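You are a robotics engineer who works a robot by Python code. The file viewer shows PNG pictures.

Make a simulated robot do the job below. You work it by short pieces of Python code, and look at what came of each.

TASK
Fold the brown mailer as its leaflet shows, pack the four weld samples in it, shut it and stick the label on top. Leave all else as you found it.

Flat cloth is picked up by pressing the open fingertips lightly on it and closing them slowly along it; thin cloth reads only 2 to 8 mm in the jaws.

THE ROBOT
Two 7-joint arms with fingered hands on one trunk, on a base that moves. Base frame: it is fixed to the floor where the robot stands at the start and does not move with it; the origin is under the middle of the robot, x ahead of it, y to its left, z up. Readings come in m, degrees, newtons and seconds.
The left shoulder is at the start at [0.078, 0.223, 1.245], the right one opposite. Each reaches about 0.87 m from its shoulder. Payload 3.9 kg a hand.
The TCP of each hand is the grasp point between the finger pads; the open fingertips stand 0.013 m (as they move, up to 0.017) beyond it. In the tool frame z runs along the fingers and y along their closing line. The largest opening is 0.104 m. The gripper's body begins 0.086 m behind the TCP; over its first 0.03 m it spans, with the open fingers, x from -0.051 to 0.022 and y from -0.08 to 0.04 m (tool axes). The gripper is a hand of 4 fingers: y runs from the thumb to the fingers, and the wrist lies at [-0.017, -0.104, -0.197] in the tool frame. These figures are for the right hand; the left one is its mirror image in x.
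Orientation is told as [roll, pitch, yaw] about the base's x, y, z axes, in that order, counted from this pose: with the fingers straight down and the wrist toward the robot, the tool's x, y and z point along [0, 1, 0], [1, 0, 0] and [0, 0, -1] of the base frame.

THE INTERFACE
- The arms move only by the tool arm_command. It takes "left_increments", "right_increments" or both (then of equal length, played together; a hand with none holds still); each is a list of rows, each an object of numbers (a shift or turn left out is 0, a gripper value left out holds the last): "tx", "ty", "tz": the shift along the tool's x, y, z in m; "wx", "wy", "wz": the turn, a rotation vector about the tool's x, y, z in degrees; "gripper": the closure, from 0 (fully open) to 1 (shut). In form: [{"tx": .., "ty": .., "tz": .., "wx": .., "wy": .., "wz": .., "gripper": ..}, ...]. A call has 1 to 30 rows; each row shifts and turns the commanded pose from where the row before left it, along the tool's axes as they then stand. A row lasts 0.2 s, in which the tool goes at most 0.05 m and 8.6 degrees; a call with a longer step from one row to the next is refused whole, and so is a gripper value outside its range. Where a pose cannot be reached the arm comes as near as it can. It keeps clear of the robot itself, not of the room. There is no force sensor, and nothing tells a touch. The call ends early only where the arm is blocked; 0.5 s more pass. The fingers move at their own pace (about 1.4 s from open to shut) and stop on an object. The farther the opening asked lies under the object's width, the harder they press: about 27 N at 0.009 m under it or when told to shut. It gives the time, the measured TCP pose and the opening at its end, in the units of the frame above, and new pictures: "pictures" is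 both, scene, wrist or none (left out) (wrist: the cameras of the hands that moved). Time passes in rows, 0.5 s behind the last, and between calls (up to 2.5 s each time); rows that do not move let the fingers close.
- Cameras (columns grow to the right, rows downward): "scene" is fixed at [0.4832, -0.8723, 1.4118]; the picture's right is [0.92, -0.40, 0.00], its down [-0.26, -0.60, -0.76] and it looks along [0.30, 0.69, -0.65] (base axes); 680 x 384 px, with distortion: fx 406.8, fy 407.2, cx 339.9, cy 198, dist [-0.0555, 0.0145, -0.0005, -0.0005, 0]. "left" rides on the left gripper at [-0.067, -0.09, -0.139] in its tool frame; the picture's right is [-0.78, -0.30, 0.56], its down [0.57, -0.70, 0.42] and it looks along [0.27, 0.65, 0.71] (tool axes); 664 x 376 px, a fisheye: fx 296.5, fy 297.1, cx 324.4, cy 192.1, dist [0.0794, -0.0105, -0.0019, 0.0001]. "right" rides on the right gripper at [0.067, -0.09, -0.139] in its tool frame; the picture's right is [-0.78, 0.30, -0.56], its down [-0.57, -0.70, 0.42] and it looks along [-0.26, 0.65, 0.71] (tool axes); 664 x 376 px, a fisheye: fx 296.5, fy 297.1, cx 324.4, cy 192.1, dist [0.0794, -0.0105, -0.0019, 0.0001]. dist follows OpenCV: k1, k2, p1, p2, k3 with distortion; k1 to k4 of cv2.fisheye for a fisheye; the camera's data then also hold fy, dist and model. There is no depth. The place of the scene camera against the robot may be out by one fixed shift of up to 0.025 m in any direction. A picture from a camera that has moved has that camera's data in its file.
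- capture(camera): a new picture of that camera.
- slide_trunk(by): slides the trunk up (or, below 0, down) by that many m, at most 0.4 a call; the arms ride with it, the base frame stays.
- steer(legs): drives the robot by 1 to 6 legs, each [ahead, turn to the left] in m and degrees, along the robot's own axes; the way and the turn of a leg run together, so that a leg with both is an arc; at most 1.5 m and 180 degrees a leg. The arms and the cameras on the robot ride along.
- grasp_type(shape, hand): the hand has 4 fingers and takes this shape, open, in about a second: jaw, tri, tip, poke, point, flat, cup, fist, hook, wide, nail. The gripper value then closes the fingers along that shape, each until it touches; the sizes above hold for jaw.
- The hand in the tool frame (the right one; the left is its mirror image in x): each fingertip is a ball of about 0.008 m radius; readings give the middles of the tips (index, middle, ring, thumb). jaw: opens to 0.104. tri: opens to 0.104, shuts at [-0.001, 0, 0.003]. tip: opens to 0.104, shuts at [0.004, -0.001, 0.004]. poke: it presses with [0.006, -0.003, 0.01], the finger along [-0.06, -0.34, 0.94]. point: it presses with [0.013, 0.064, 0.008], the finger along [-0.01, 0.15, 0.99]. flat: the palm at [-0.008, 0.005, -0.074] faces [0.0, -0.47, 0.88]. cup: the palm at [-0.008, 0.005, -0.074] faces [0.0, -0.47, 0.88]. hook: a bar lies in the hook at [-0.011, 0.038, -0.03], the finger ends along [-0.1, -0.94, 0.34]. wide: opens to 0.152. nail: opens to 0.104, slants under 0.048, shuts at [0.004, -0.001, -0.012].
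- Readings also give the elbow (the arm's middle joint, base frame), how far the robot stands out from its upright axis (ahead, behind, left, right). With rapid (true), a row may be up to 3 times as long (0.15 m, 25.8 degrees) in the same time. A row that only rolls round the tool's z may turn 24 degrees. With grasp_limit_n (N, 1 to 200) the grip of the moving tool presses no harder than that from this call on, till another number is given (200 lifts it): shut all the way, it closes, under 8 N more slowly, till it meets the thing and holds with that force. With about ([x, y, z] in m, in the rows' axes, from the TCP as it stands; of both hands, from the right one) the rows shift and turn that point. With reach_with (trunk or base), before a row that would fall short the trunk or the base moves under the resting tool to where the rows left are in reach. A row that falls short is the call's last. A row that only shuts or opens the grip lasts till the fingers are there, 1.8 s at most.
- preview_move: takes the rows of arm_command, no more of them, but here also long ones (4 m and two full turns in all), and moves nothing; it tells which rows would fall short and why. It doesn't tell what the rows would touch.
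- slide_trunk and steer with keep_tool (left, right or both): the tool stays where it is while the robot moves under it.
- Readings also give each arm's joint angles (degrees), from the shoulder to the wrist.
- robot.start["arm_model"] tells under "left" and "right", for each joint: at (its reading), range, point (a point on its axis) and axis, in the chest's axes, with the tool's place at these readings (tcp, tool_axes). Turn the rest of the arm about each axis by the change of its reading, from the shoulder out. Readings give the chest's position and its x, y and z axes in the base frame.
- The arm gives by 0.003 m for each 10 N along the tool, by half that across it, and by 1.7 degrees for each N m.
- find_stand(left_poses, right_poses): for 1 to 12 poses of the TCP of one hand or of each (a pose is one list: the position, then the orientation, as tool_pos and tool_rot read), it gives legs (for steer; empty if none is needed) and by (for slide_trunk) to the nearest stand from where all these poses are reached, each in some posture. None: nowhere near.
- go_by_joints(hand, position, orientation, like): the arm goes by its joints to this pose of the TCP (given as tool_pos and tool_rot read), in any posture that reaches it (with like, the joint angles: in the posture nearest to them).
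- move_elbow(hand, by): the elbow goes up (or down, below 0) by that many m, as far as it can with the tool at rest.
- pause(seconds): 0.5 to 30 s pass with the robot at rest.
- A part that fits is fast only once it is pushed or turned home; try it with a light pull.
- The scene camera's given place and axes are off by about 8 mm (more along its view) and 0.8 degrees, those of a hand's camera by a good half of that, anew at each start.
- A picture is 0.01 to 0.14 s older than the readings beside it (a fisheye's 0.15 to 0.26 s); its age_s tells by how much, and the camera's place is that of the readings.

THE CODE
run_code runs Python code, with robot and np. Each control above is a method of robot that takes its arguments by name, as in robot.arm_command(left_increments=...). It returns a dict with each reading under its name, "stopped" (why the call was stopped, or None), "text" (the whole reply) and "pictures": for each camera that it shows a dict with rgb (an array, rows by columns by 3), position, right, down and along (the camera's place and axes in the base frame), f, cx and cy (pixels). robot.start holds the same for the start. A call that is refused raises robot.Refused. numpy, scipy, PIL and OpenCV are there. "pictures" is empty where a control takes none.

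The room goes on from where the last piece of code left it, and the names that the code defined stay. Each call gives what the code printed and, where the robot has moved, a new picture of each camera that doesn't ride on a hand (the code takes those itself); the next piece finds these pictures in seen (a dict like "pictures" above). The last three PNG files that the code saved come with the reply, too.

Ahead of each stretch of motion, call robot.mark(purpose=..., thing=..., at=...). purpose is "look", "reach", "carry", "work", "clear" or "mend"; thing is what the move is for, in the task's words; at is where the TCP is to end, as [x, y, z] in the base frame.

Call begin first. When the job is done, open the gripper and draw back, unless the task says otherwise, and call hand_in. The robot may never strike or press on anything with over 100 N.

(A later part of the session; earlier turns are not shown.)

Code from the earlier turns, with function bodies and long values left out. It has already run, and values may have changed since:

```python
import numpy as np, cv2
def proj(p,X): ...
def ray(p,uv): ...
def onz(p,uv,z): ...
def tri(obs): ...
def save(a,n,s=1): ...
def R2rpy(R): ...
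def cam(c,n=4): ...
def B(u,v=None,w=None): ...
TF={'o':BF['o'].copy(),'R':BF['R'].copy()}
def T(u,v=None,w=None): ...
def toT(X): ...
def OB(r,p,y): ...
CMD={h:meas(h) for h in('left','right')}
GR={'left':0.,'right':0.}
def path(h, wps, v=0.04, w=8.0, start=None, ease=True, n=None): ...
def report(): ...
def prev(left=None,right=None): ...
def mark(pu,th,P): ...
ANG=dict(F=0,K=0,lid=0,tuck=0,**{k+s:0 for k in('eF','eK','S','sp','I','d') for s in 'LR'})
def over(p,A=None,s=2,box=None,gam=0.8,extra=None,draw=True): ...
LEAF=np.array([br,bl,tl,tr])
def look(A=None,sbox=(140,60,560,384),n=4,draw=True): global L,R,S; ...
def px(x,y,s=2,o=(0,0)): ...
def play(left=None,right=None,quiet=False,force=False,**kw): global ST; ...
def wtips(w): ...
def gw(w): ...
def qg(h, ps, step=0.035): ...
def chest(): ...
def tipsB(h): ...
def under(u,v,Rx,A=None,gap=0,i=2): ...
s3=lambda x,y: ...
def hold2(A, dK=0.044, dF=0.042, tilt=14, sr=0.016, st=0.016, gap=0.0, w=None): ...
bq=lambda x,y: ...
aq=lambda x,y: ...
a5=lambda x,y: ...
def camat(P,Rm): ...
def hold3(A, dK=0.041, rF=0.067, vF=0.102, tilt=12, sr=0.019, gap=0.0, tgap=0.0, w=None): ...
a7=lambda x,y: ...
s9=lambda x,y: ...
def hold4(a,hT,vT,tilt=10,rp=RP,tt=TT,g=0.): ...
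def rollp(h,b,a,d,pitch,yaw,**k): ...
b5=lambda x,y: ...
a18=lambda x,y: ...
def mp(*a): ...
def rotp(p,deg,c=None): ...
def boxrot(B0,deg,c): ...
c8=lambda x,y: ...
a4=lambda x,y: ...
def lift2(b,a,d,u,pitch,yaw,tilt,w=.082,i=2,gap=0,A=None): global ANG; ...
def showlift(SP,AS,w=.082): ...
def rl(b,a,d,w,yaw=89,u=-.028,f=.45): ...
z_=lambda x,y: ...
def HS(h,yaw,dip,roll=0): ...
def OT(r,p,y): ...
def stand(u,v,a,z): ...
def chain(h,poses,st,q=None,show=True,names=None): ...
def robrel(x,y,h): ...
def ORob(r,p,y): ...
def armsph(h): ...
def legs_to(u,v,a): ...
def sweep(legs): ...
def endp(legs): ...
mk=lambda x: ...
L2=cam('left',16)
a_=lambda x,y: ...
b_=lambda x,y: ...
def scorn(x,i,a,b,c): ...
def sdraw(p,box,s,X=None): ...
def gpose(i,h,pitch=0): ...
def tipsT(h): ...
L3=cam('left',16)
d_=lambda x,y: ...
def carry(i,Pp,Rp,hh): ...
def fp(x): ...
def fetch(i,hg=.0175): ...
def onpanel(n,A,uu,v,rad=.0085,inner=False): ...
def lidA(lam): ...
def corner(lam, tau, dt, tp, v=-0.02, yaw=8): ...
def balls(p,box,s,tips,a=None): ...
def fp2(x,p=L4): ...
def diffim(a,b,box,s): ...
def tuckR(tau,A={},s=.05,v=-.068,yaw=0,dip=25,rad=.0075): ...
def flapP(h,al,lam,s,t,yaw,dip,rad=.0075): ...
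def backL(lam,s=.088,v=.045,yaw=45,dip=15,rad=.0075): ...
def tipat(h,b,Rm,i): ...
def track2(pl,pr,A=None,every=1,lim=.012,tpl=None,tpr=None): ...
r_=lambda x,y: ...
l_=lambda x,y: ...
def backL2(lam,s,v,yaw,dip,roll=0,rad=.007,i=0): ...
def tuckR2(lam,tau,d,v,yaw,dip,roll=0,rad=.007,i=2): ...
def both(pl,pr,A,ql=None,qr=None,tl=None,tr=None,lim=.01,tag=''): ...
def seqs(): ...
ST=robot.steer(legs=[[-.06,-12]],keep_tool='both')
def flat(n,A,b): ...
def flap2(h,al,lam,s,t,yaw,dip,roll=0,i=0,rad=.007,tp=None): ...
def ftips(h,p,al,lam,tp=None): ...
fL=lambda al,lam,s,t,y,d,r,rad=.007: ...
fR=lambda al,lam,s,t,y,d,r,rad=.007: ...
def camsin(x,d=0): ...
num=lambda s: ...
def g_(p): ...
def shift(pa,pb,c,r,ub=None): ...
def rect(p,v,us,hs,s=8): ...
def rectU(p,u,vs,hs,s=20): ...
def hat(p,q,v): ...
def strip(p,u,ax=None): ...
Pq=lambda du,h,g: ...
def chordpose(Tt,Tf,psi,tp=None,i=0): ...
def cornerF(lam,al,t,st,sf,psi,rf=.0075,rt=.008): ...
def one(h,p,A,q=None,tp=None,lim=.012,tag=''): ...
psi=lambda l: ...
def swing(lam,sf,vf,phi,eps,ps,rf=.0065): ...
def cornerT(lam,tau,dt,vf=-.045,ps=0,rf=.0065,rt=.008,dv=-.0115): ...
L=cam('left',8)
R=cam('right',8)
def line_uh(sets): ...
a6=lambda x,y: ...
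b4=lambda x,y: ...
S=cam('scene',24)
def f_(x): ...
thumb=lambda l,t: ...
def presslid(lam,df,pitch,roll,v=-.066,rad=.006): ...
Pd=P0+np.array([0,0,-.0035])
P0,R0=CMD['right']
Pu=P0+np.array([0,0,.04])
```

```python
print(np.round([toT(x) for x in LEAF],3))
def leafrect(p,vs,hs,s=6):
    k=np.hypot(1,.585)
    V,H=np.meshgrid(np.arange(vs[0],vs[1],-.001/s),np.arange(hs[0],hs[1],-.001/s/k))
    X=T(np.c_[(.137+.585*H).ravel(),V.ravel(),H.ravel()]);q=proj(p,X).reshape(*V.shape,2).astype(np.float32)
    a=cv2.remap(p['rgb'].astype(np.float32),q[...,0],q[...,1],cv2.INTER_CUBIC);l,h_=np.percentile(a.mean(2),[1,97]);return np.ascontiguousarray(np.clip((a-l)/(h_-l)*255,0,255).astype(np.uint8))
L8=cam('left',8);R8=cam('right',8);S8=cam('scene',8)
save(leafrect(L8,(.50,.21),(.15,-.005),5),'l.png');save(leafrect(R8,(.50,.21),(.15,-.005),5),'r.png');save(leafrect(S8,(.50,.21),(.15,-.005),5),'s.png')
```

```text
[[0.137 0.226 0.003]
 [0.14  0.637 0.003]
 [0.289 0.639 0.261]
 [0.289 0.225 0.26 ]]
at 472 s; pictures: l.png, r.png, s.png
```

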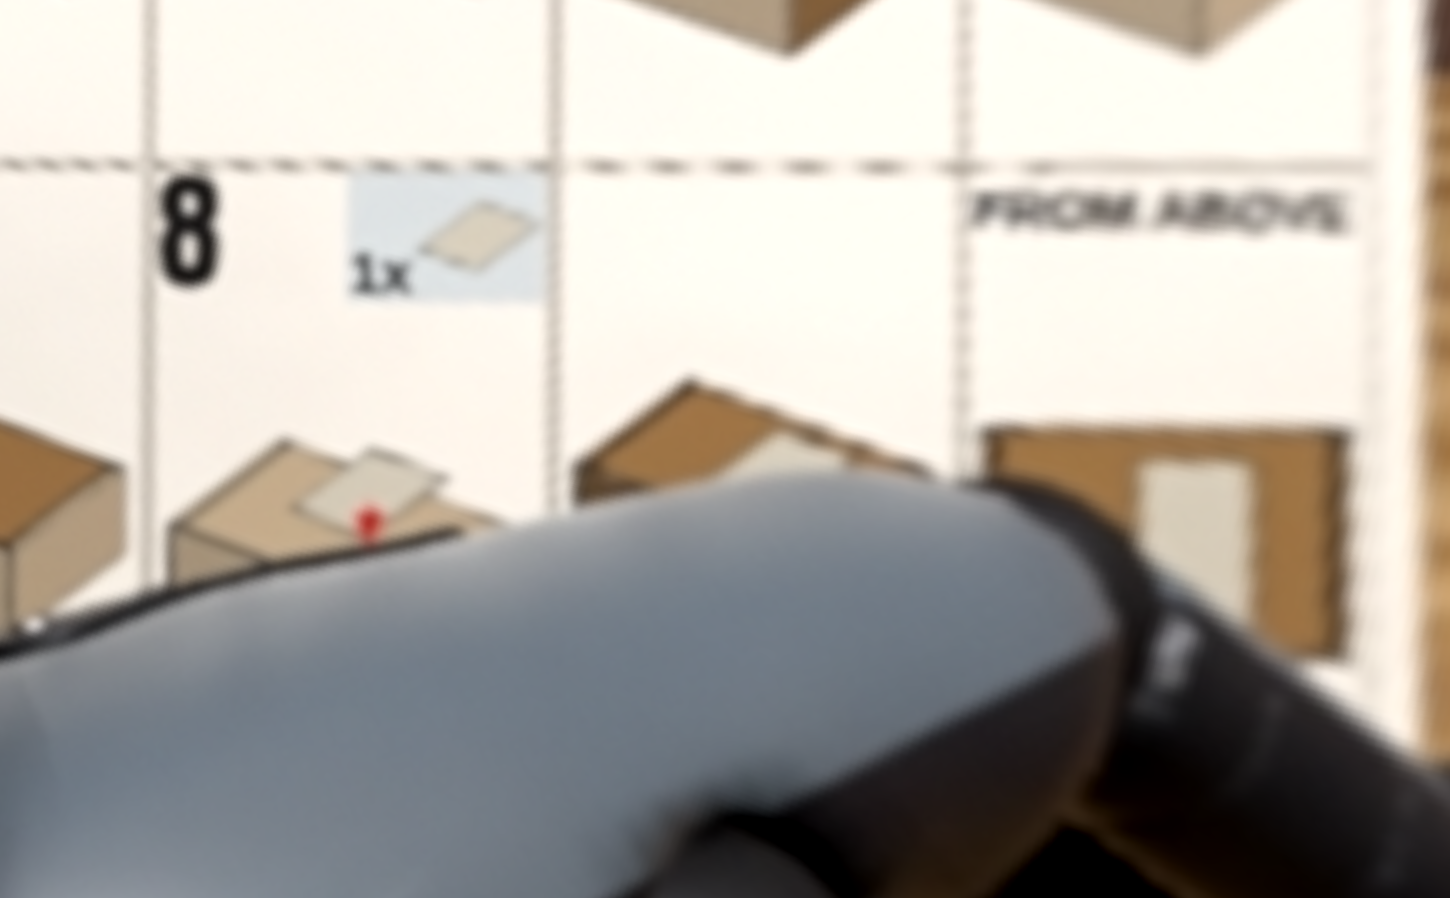

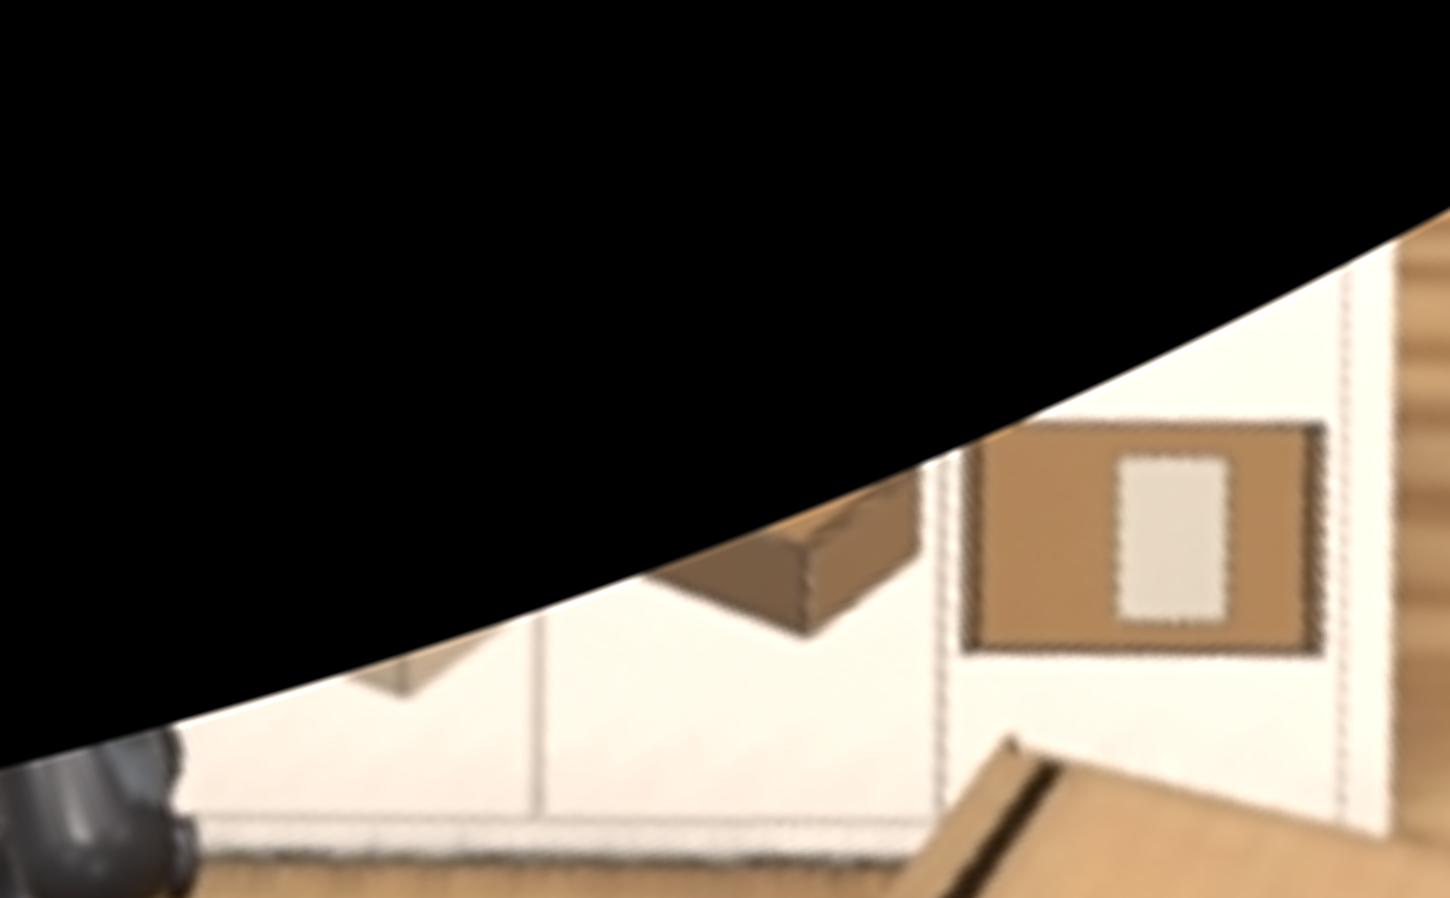

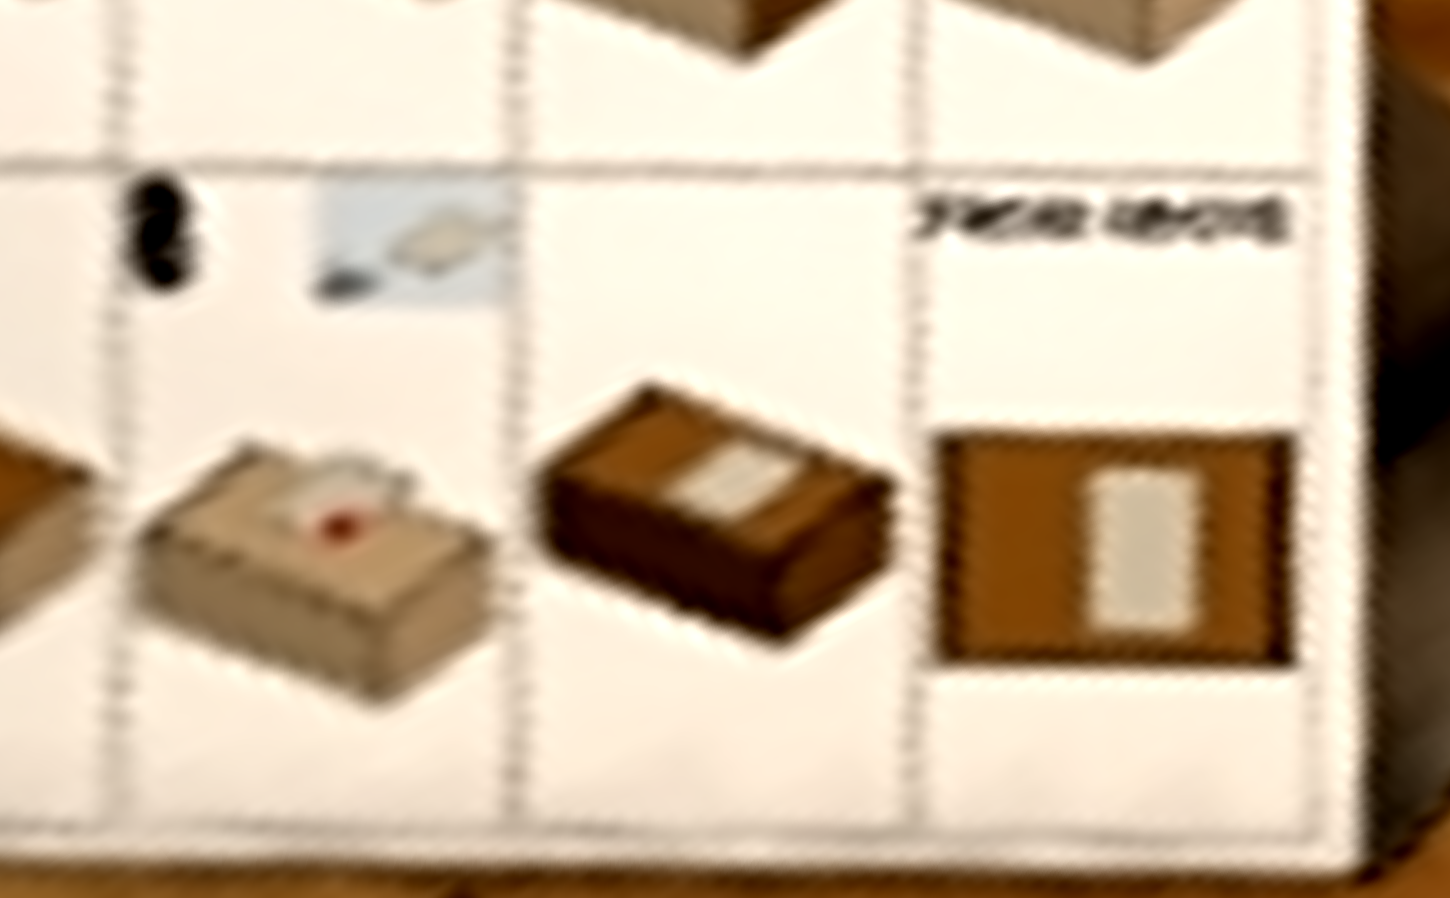

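```python
ANG['lid']=lidA(-1)
LAB=np.array([[-0.0504,0.6267,.074],[-0.0576,0.5495,.074],[0.0565,0.5388,.074],[0.064,0.6157,.074]])
ne=LAB[:2].mean(0);ly=-5.4;lu=np.array([np.cos(np.radians(ly)),np.sin(np.radians(ly)),0])
print(ne, np.round(R2rpy(TF['R'].T@CMD['left'][1])), toT(CMD['left'][0]))
q=None
for al in (15,20,25,30):
    Rl=OT(0,-90+al,ly);Pg=T(*(ne+lu*.010))
    q,w=chain('left',[(T(-.13,.52,.14),OT(-15,-45,-12)),(Pg-TF['R']@lu*.05,Rl),(Pg,Rl)],chest(),show=(al==20))
    one('left',(Pg,Rl),None,q,wtips(.03),.03,'al %d'%al)
# placement
for al in (15,20,25):
    Rp=OB(0,-90+al,0);Pp=B(.057-.102*np.cos(np.radians(al)),-.02,.084+.102*np.sin(np.radians(al)))
    q2,w=chain('left',[(Pg+[0,0,.08],Rl),(Pp+[0,0,.03],Rp),(Pp,Rp)],chest(),q=q,show=(al==20))
    one('left',(Pp,Rp),None,q2,wtips(.0),.03,'place al %d'%al)
save(over(S8,None,10,(215,75,305,145),draw=False,extra=T(LAB)),'s.png')
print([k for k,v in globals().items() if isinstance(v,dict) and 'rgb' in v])
```

```text
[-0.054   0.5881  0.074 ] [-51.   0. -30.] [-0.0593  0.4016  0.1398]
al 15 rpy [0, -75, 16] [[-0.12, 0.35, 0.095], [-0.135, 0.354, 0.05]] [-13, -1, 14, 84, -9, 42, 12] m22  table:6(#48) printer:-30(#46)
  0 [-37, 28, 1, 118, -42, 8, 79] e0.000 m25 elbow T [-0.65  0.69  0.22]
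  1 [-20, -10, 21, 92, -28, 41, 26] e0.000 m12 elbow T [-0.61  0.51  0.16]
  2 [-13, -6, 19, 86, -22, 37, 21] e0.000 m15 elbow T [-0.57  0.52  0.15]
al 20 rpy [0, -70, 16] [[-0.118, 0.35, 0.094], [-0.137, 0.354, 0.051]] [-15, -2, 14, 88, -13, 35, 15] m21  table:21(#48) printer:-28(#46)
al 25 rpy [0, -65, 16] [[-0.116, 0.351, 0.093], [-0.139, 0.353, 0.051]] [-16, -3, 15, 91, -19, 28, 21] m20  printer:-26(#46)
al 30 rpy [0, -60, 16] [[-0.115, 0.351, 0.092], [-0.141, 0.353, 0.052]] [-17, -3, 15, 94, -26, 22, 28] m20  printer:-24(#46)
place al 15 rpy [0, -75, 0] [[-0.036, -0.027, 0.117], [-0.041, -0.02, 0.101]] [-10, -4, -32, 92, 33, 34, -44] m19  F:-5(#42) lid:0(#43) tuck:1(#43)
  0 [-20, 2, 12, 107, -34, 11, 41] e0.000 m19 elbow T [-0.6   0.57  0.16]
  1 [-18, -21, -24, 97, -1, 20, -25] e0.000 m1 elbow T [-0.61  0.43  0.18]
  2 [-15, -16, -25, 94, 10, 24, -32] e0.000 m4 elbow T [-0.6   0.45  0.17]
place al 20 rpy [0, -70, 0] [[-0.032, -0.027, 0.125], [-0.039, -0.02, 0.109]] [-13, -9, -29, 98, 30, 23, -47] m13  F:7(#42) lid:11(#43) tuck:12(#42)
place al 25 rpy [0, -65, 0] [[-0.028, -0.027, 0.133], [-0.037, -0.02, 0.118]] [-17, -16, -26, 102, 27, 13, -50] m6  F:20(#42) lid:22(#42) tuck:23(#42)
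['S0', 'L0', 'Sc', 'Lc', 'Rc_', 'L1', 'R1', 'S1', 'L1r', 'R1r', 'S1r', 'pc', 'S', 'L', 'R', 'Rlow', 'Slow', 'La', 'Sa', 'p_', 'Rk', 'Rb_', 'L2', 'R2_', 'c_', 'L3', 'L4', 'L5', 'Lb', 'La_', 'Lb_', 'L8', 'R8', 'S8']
at 472 s; pictures: s.png
```

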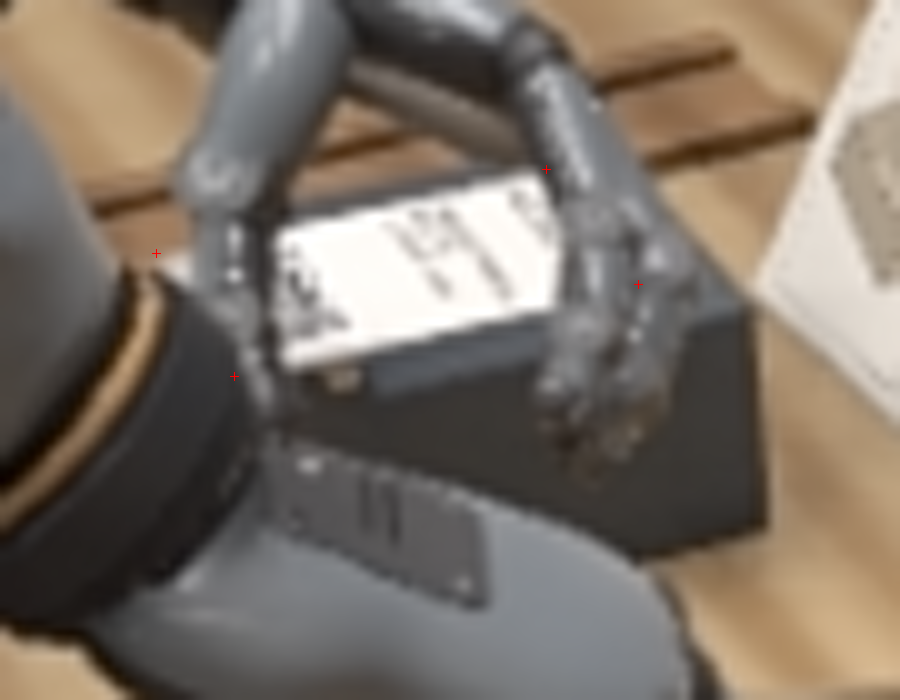

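```python
ims=[]
for k,v in list(globals().items()):
    if isinstance(v,dict) and 'rgb' in v:
        X=T(LAB);d=((X-v['position'])@v['along'])
        if d.min()<=0.02: continue
        q=proj(v,X);H,W=v['rgb'].shape[:2]
        ins=((q[:,0]>0)&(q[:,0]<W)&(q[:,1]>0)&(q[:,1]<H)).sum()
        print(k,ins,np.round(toT(v['position']),2),np.round(np.linalg.norm(X.mean(0)-v['position']),2))
        if ins>=2: ims.append((np.linalg.norm(X.mean(0)-v['position']),k))
ims.sort();print(ims)
out=[]
for d,k in ims[:4]+[(0,'S0')]+[(0,'Sa')]:
    v=globals()[k];q=proj(v,T(LAB)).mean(0);r=int(min(120,max(35,30/d if d else 35)));x0=int(np.clip(q[0]-r,0,v['rgb'].shape[1]-2*r));y0=int(np.clip(q[1]-r,0,v['rgb'].shape[0]-2*r))
    a=over(v,None,6,(x0,y0,x0+2*r,y0+2*r),draw=False,extra=T(LAB));out.append(cv2.resize(a,(520,520),interpolation=cv2.INTER_AREA))
save(np.vstack([np.hstack(out[:3]),np.hstack(out[3:6])]),'s.png')
```

```text
S0 4 [-0.35 -0.41  0.61] 1.18
L0 4 [-0.38  0.33  0.36] 0.54
Sc 4 [-0.35 -0.41  0.61] 1.18
Lc 2 [-0.17  0.13  0.21] 0.5
Rc_ 0 [-0.47  0.09  0.32] 0.72
L1 4 [-0.22  0.41  0.31] 0.36
R1 4 [-0.31 -0.3   0.34] 0.98
S1 4 [-0.35 -0.41  0.61] 1.18
L1r 2 [-0.17 -0.11  0.36] 0.77
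S1r 4 [-0.35 -0.4   0.63] 1.19
S 4 [-0.35 -0.41  0.61] 1.18
L 1 [-0.1   0.51  0.28] 0.25
R 0 [-0.19  0.28  0.28] 0.42
Rlow 4 [-0.44 -0.04  0.01] 0.77
Slow 4 [-0.35 -0.41  0.61] 1.18
Sa 4 [-0.35 -0.41  0.61] 1.18
p_ 4 [-0.2  -0.13  0.15] 0.74
Rk 4 [-0.2  -0.22  0.21] 0.84
Rb_ 3 [-0.22  0.02  0.13] 0.61
L2 4 [-0.21  0.68  0.31] 0.33
R2_ 4 [-0.34 -0.03  0.34] 0.75
L3 2 [-0.11  0.7   0.19] 0.2
L8 1 [-0.1   0.51  0.28] 0.25
R8 0 [-0.19  0.28  0.28] 0.42
S8 4 [-0.35 -0.41  0.61] 1.18
[(np.float64(0.20382099648874763), 'L3'), (np.float64(0.3328520983260396), 'L2'), (np.float64(0.3642435710270249), 'L1'), (np.float64(0.5036878079611262), 'Lc'), (np.float64(0.5368662837829772), 'L0'), (np.float64(0.6071358298959952), 'Rb_'), (np.float64(0.7435640210145263), 'p_'), (np.float64(0.7513436791229071), 'R2_'), (np.float64(0.7696389364699611), 'Rlow'), (np.float64(0.772726342567117), 'L1r'), (np.float64(0.8406380719247304), 'Rk'), (np.float64(0.9760777178836757), 'R1'), (np.float64(1.1828752688279038), 'S'), (np.float64(1.1828752688279038), 'S0'), (np.float64(1.1828752688279038), 'S1'), (np.float64(1.1828752688279038), 'S8'), (np.float64(1.1828752688279038), 'Sa'), (np.float64(1.1828752688279038), 'Sc'), (np.float64(1.1828752688279038), 'Slow'), (np.float64(1.1878881037041773), 'S1r')]
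at 472 s; pictures: s.png
```

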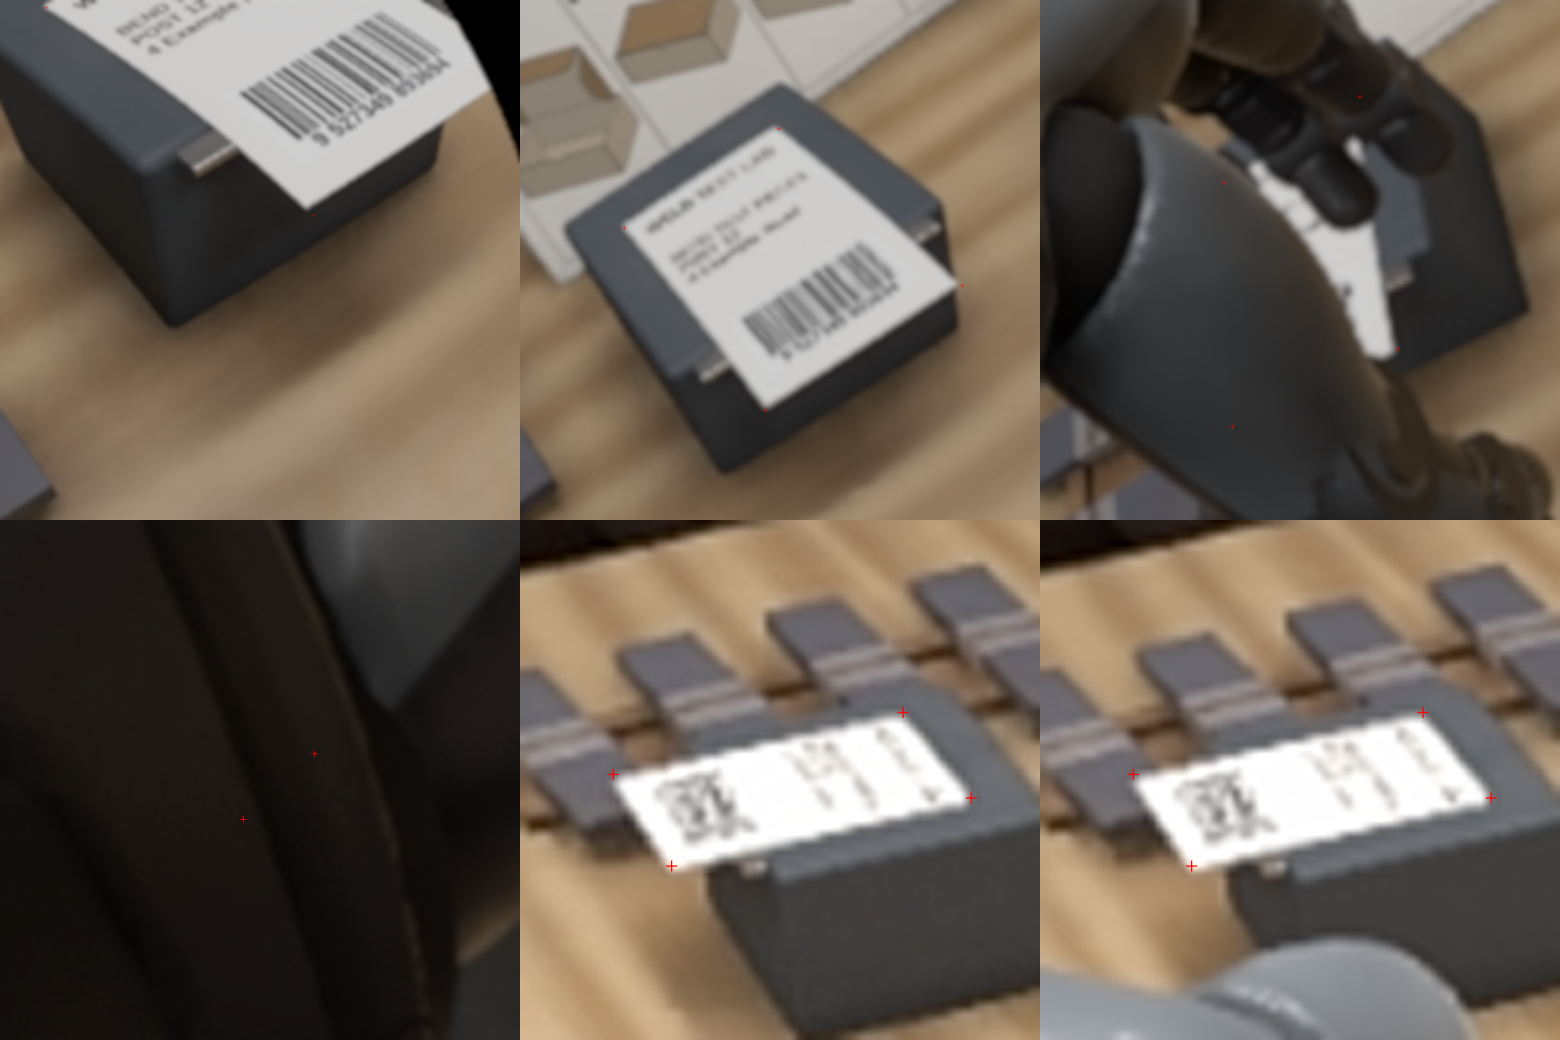

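```python
def tile2px(k,x,y):
    v=globals()[k];d=np.linalg.norm(T(LAB).mean(0)-v['position']);q=proj(v,T(LAB)).mean(0);r=int(min(120,max(35,30/d)));x0=int(np.clip(q[0]-r,0,v['rgb'].shape[1]-2*r));y0=int(np.clip(q[1]-r,0,v['rgb'].shape[0]-2*r))
    return np.array([x0+x/520*2*r-.5,y0+y/520*2*r-.5])
for nm,a,b in(('lipNL',(197,172),(702-520,380)),('labNL',(308,210),(765-520,409)),('disp top NL',(146,172),(676-520,378)),('disp bot NL',(174,328),(725-520,472))):
    X,e=tri([(L3,tile2px('L3',*a)),(L2,tile2px('L2',*b))]);x=toT(X);print(nm,np.round(x,4),e,'from edge %.4f'%((x-ne)@lu), 'onz', np.round((toT(onz(L3,tile2px('L3',*a),.78+.073)[0])-ne)@lu,4))
AL=20;Rl=OT(0,-90+AL,ly);fw=TF['R']@lu
mid=np.array([0,-.0005,.0035])
Pg=T(*(ne+lu*.0125))-Rl@mid
gL=gw(.034)
pl=path('left',[(T(-.115,.50,.135),OT(-22,-38,-16),None),(Pg-fw*.075+[0,0,.012],OT(-2,-66,-6),gL),(Pg-fw*.05,Rl,gL)],v=.04,w=8)
pl=qg('left',pl)
track2(pl,None,None,1,.03)
prev(left=pl)
```

```text
lipNL [-0.0232  0.6353  0.0727] [array([0.2, 0.3]), array([-0.1, -0.2])] from edge 0.0262 onz 0.0262
labNL [-0.0484  0.6261  0.0731] [array([0.4, 0.8]), array([-0.2, -0.4])] from edge 0.0020 onz 0.0025
disp top NL [-0.0108  0.6409  0.0677] [array([0.7, 0.9]), array([-0.4, -0.5])] from edge 0.0381 onz 0.034
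disp bot NL [-0.0105  0.641  -0.0016] [array([-0. , -0.3]), array([0. , 0.1])] from edge 0.0383 onz -0.0049
0 LR197  | l [-0.052, 0.168, 0.146] q4 88 m29 
1 LR202  | l [-0.067, 0.177, 0.148] q4 98 m41 
2 LR204  | l [-0.082, 0.187, 0.15] q4 105 m38 
3 LR208  | l [-0.097, 0.197, 0.152] q4 111 m32 
4 LR212  | l [-0.11, 0.209, 0.154] q4 114 m29 
5 LR218  | l [-0.122, 0.221, 0.155] q4 116 m27 
6 LR225  | l [-0.133, 0.234, 0.156] q4 116 m27 
7 LR237  | l [-0.142, 0.25, 0.156] q4 116 m27 
8 LR254  | l [-0.155, 0.271, 0.15] q4 114 m29 
9 LR274  | l [-0.166, 0.293, 0.143] q4 111 m31 
10 LR293  | l [-0.178, 0.313, 0.131] q4 107 m30 
11 LR306  | l [-0.185, 0.326, 0.121] q4 103 m22 
12 LR311  | l [-0.185, 0.331, 0.106] q4 98 m17 
13 LR314  | l [-0.166, 0.336, 0.098] q4 93 m17 printer:13(#20)
14 rows: every row is in reach
left fingertips at the last pose, as now bent (base frame): [[0.593, 0.143, 0.886], [0.591, 0.163, 0.888], [0.587, 0.185, 0.889], [0.567, 0.151, 0.821]]
at 472 s; pictures: scene
```

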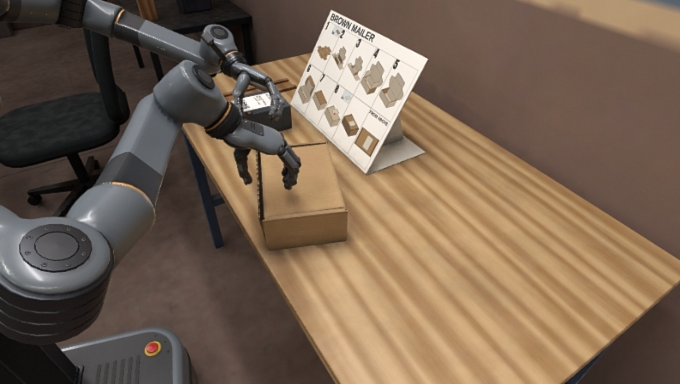

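```python
mark('reach','label',pl[-1][0])
play(left=pl)
print(tipsT('left'),ST['left_elbow'])
look(draw=False)
save(over(L,None,2,draw=False,extra=T(LAB)),'l.png')
save(over(S,None,8,(180,70,310,170),draw=False,extra=T(LAB)),'s.png')
```

```text
left B [-0.1798  0.342   0.0743] err mm [ 0.3  0.8 -1.4] deg 0.1 w 0.0337 q [-28.8, 14.0, -1.6, 101.5, 24.4, 34.1, -10.3]
right B [-0.0656 -0.0547  0.1338] err mm [ 1.5  1.1 -0.6] deg 0.2 w 0.0553 q [53.0, 38.4, -70.3, 112.2, 25.7, -85.7, 88.0]
[[-0.084   0.5833  0.0962]
 [-0.0807  0.6022  0.0948]
 [-0.0823  0.6232  0.0981]
 [-0.1001  0.5933  0.0502]] [0.0392, 0.0962, 0.9604]
at 477 s; pictures: scene, r.png, l.png, s.png
```

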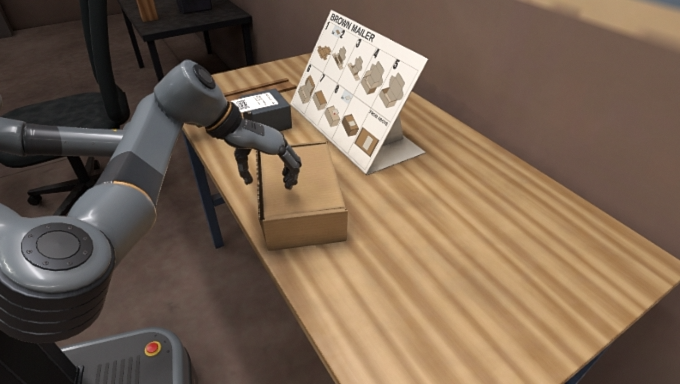

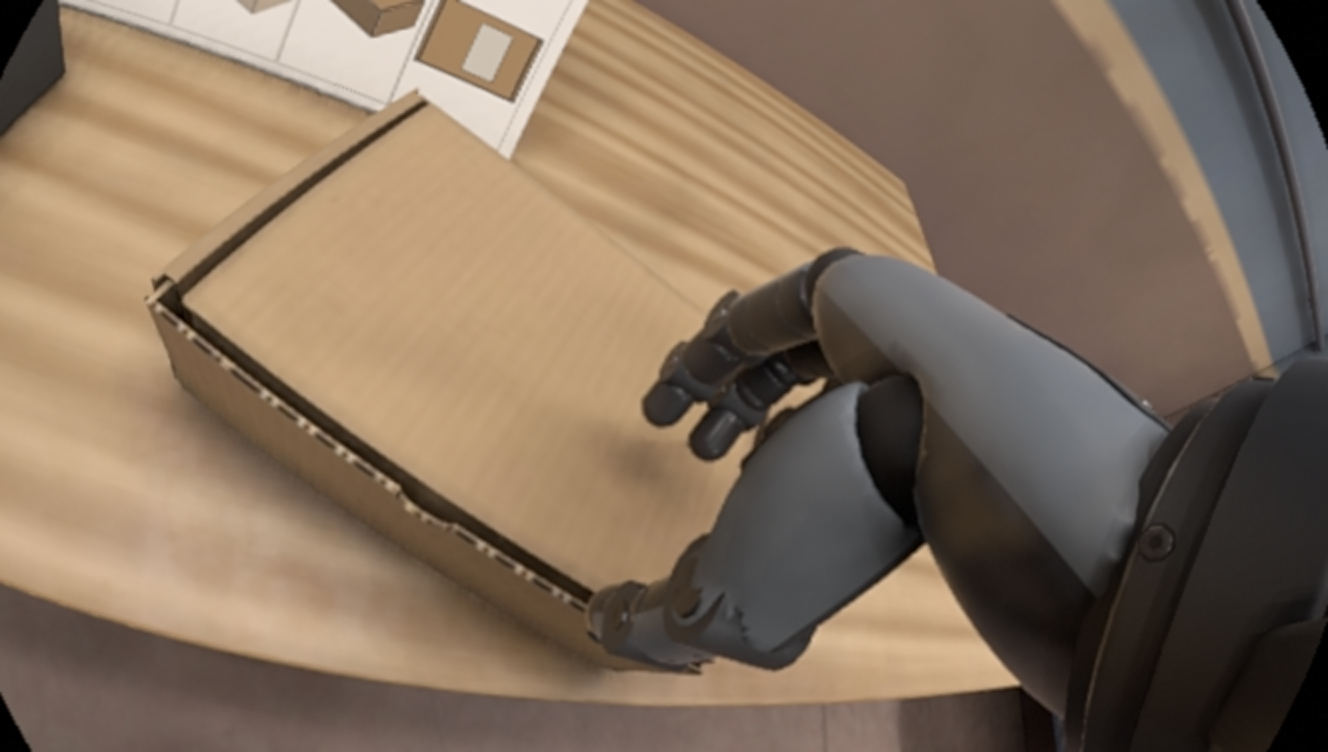

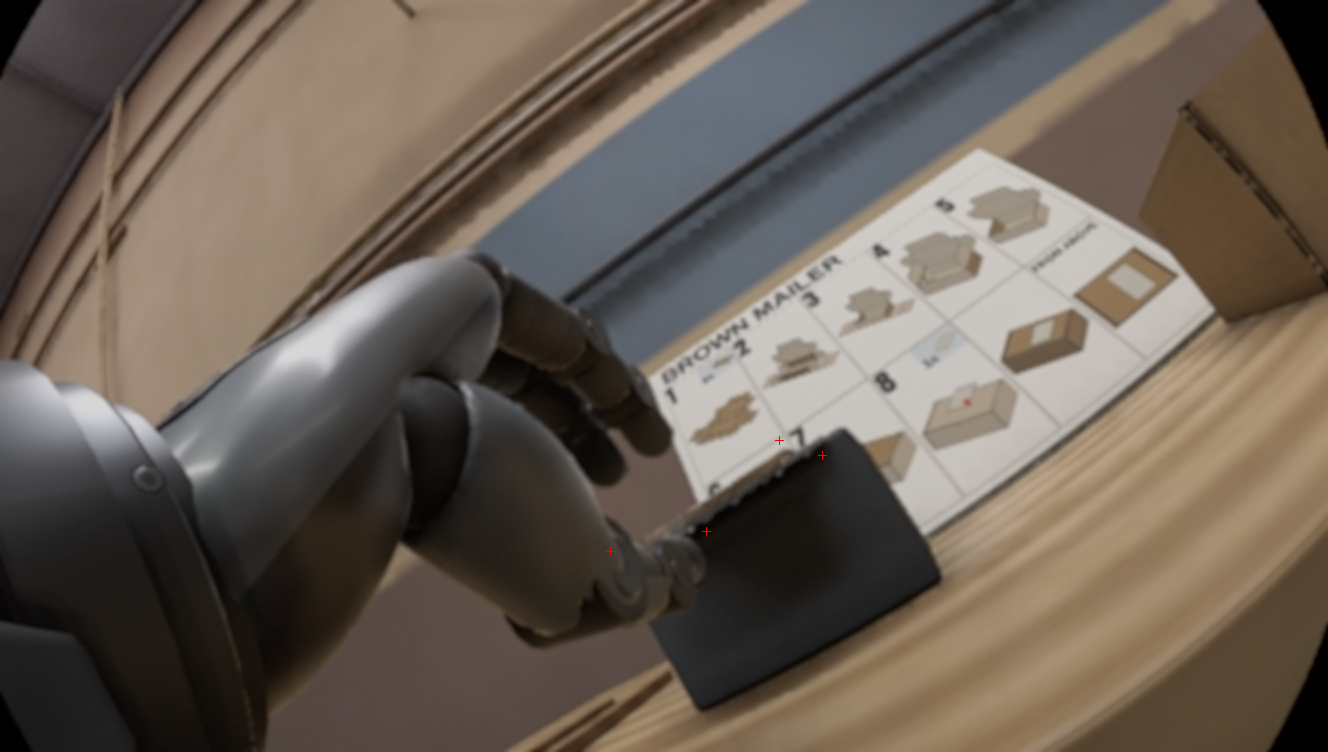

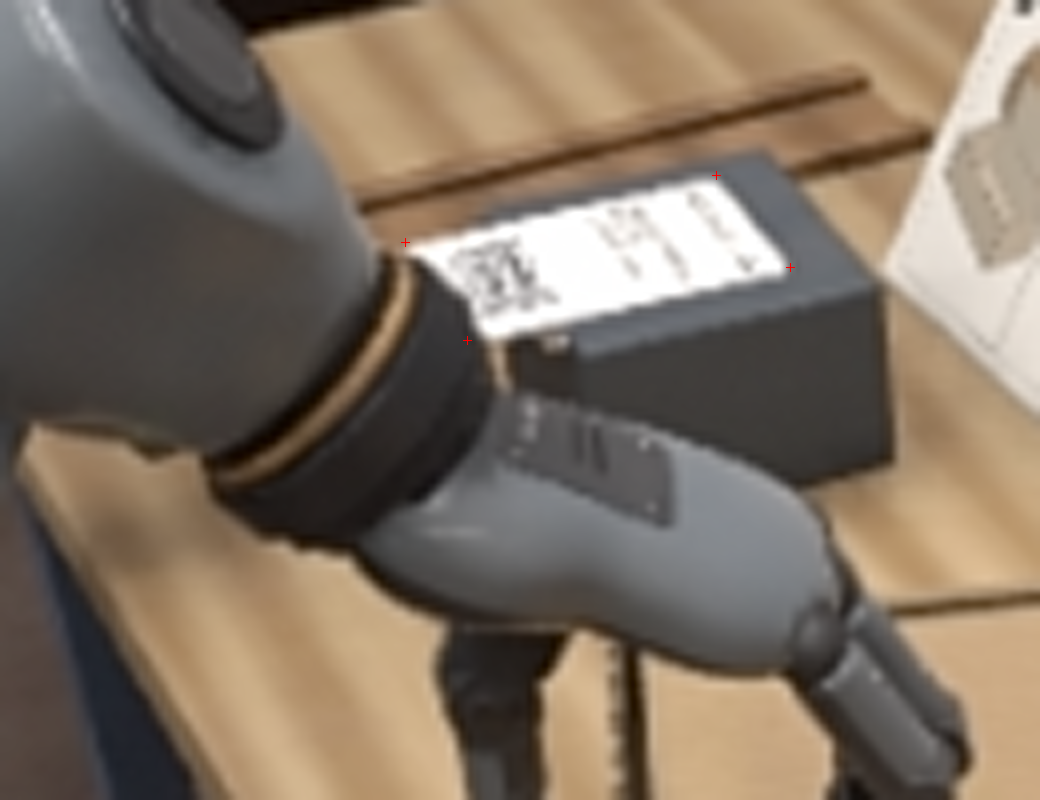

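```python
Lp=cam('left',8)
X=np.vstack([T(LAB),T([[-0.0232,0.6353,0.0727],[-0.0105,0.641,0],[-0.0105,0.641,0.072]])])
save(over(Lp,None,8,(290,190,480,365),gam=.55,draw=False,extra=X),'l.png')
save(over(Lp,None,3,(470,0,664,260),gam=.7),'r.png')
print(toT(Lp['position']))
```

```text
[-0.2643  0.5413  0.0382]
at 477 s; pictures: l.png, r.png
```

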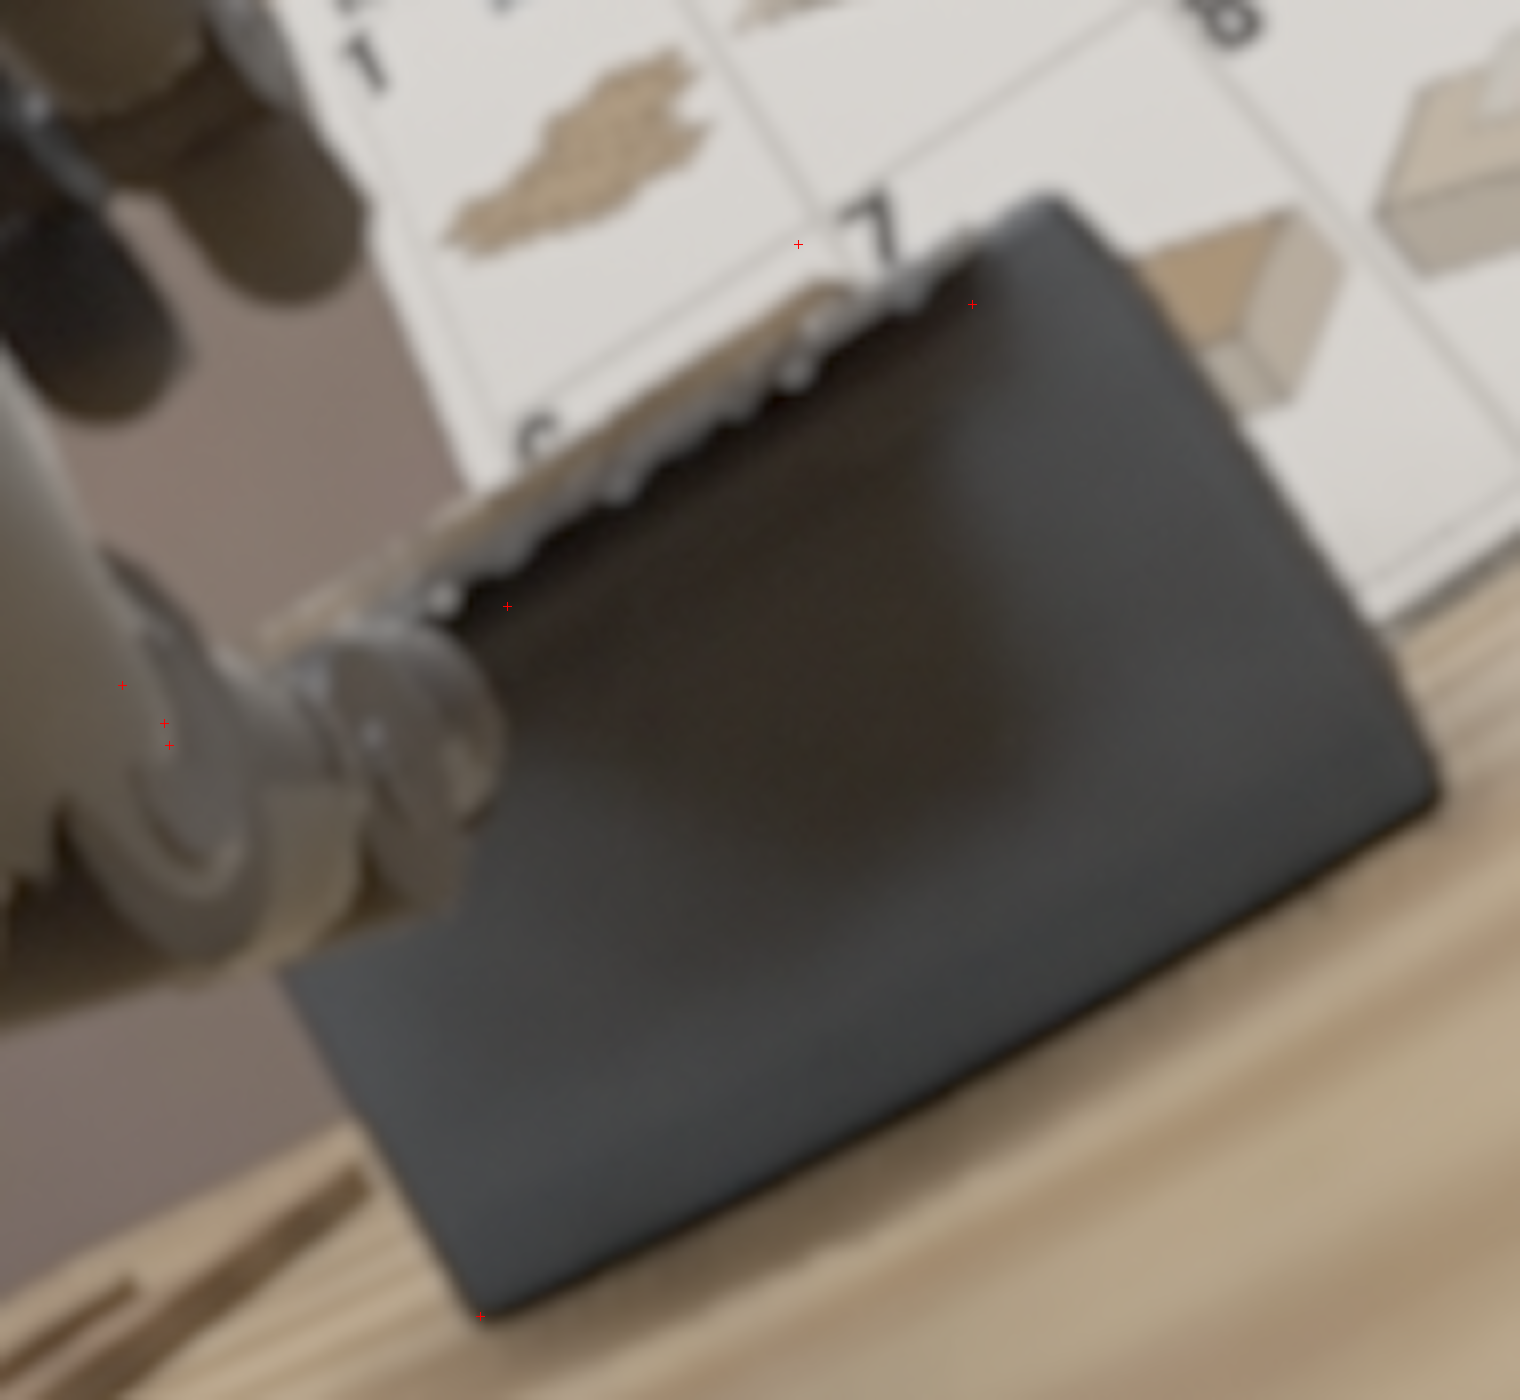

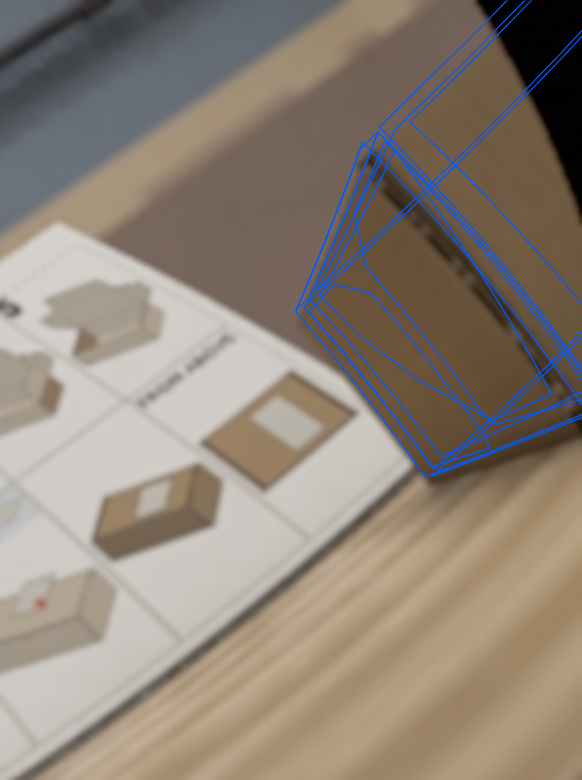

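```python
pNR=px(817,281,8,(290,190))
X,e=tri([(Lp,pNR),(L2,tile2px('L2',958-520,286))]);print(np.round(toT(X),4),e)
# near edge points on plane u=edge
for pp in [(817,281),(640,395),(470,503),(262,632)]:
    d=ray(Lp,px(*pp,8,(290,190)))[0];o=toT(Lp['position']);dd=TF['R'].T@d
    t=((ne+lu*.002-o)@lu)/(dd@lu);print(np.round(o+dd*t,4))
for pp in [(1050,190),(1442,795),(485,1330),(968,235)]:
    d=ray(Lp,px(*pp,8,(290,190)))[0];o=toT(Lp['position']);dd=TF['R'].T@d
    t=((ne+lu*.038-o)@lu)/(dd@lu);print('front',np.round(o+dd*t,4))
```

```text
[-0.0547  0.5495  0.0711] [array([ 0.4, -0.7]), array([-0.4,  0.4])]
[-0.0556  0.55    0.0707]
[-0.0538  0.5688  0.071 ]
[-0.052   0.5876  0.0712]
[-0.0497  0.6118  0.0715]
front [-0.0216  0.5266  0.0706]
front [-0.0216  0.5265 -0.0003]
front [-0.0108  0.6412 -0.0016]
front [-0.0208  0.536   0.0715]
at 477 s; pictures: none, as the robot has not moved
```

```python
ne=np.array([-.0518,.588,.071]);lw=np.array([-lu[1],lu[0],0])
LAB=np.array([ne+lw*.0385,ne-lw*.0385,ne-lw*.0385+lu*.114,ne+lw*.0385+lu*.114])
Pg=T(*(ne+lu*.012))-Rl@mid+np.array([0,0,.001])
pl=qg('left',path('left',[(Pg,Rl,gw(.022))],v=.018))
one('left',(Pg,Rl),None,None,wtips(.022),.03)
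mark('reach','label',Pg)
play(left=pl)
t=tipsT('left');print(np.round(np.c_[(t-ne)@lu,(t-ne)@lw,t[:,2]-ne[2]],4))
Lp=cam('left',6)
save(over(Lp,None,6,(250,150,480,376),gam=.55,draw=False,extra=T(LAB)),'l.png')
```

```text
rpy [0, -70, 16] [[-0.118, 0.351, 0.09], [-0.135, 0.354, 0.054]] [-20, 15, -1, 95, 28, 32, -12] m38  table:20(#48) printer:-31(#46)
left B [-0.13    0.3578  0.0759] err mm [0.4 2.1 2.2] deg 0.2 w 0.021 q [-19.8, 14.6, -0.1, 95.0, 25.6, 31.4, -10.7]
right B [-0.0658 -0.055   0.1339] err mm [ 1.4  0.8 -0.5] deg 0.3 w 0.0553 q [53.0, 38.4, -70.3, 112.2, 25.7, -85.7, 88.0]
[[ 0.0178 -0.0057  0.0178]
 [ 0.0188  0.013   0.0205]
 [ 0.0164  0.0329  0.0224]
 [ 0.0069  0.0009 -0.009 ]]
at 478 s; pictures: scene, l.png
```

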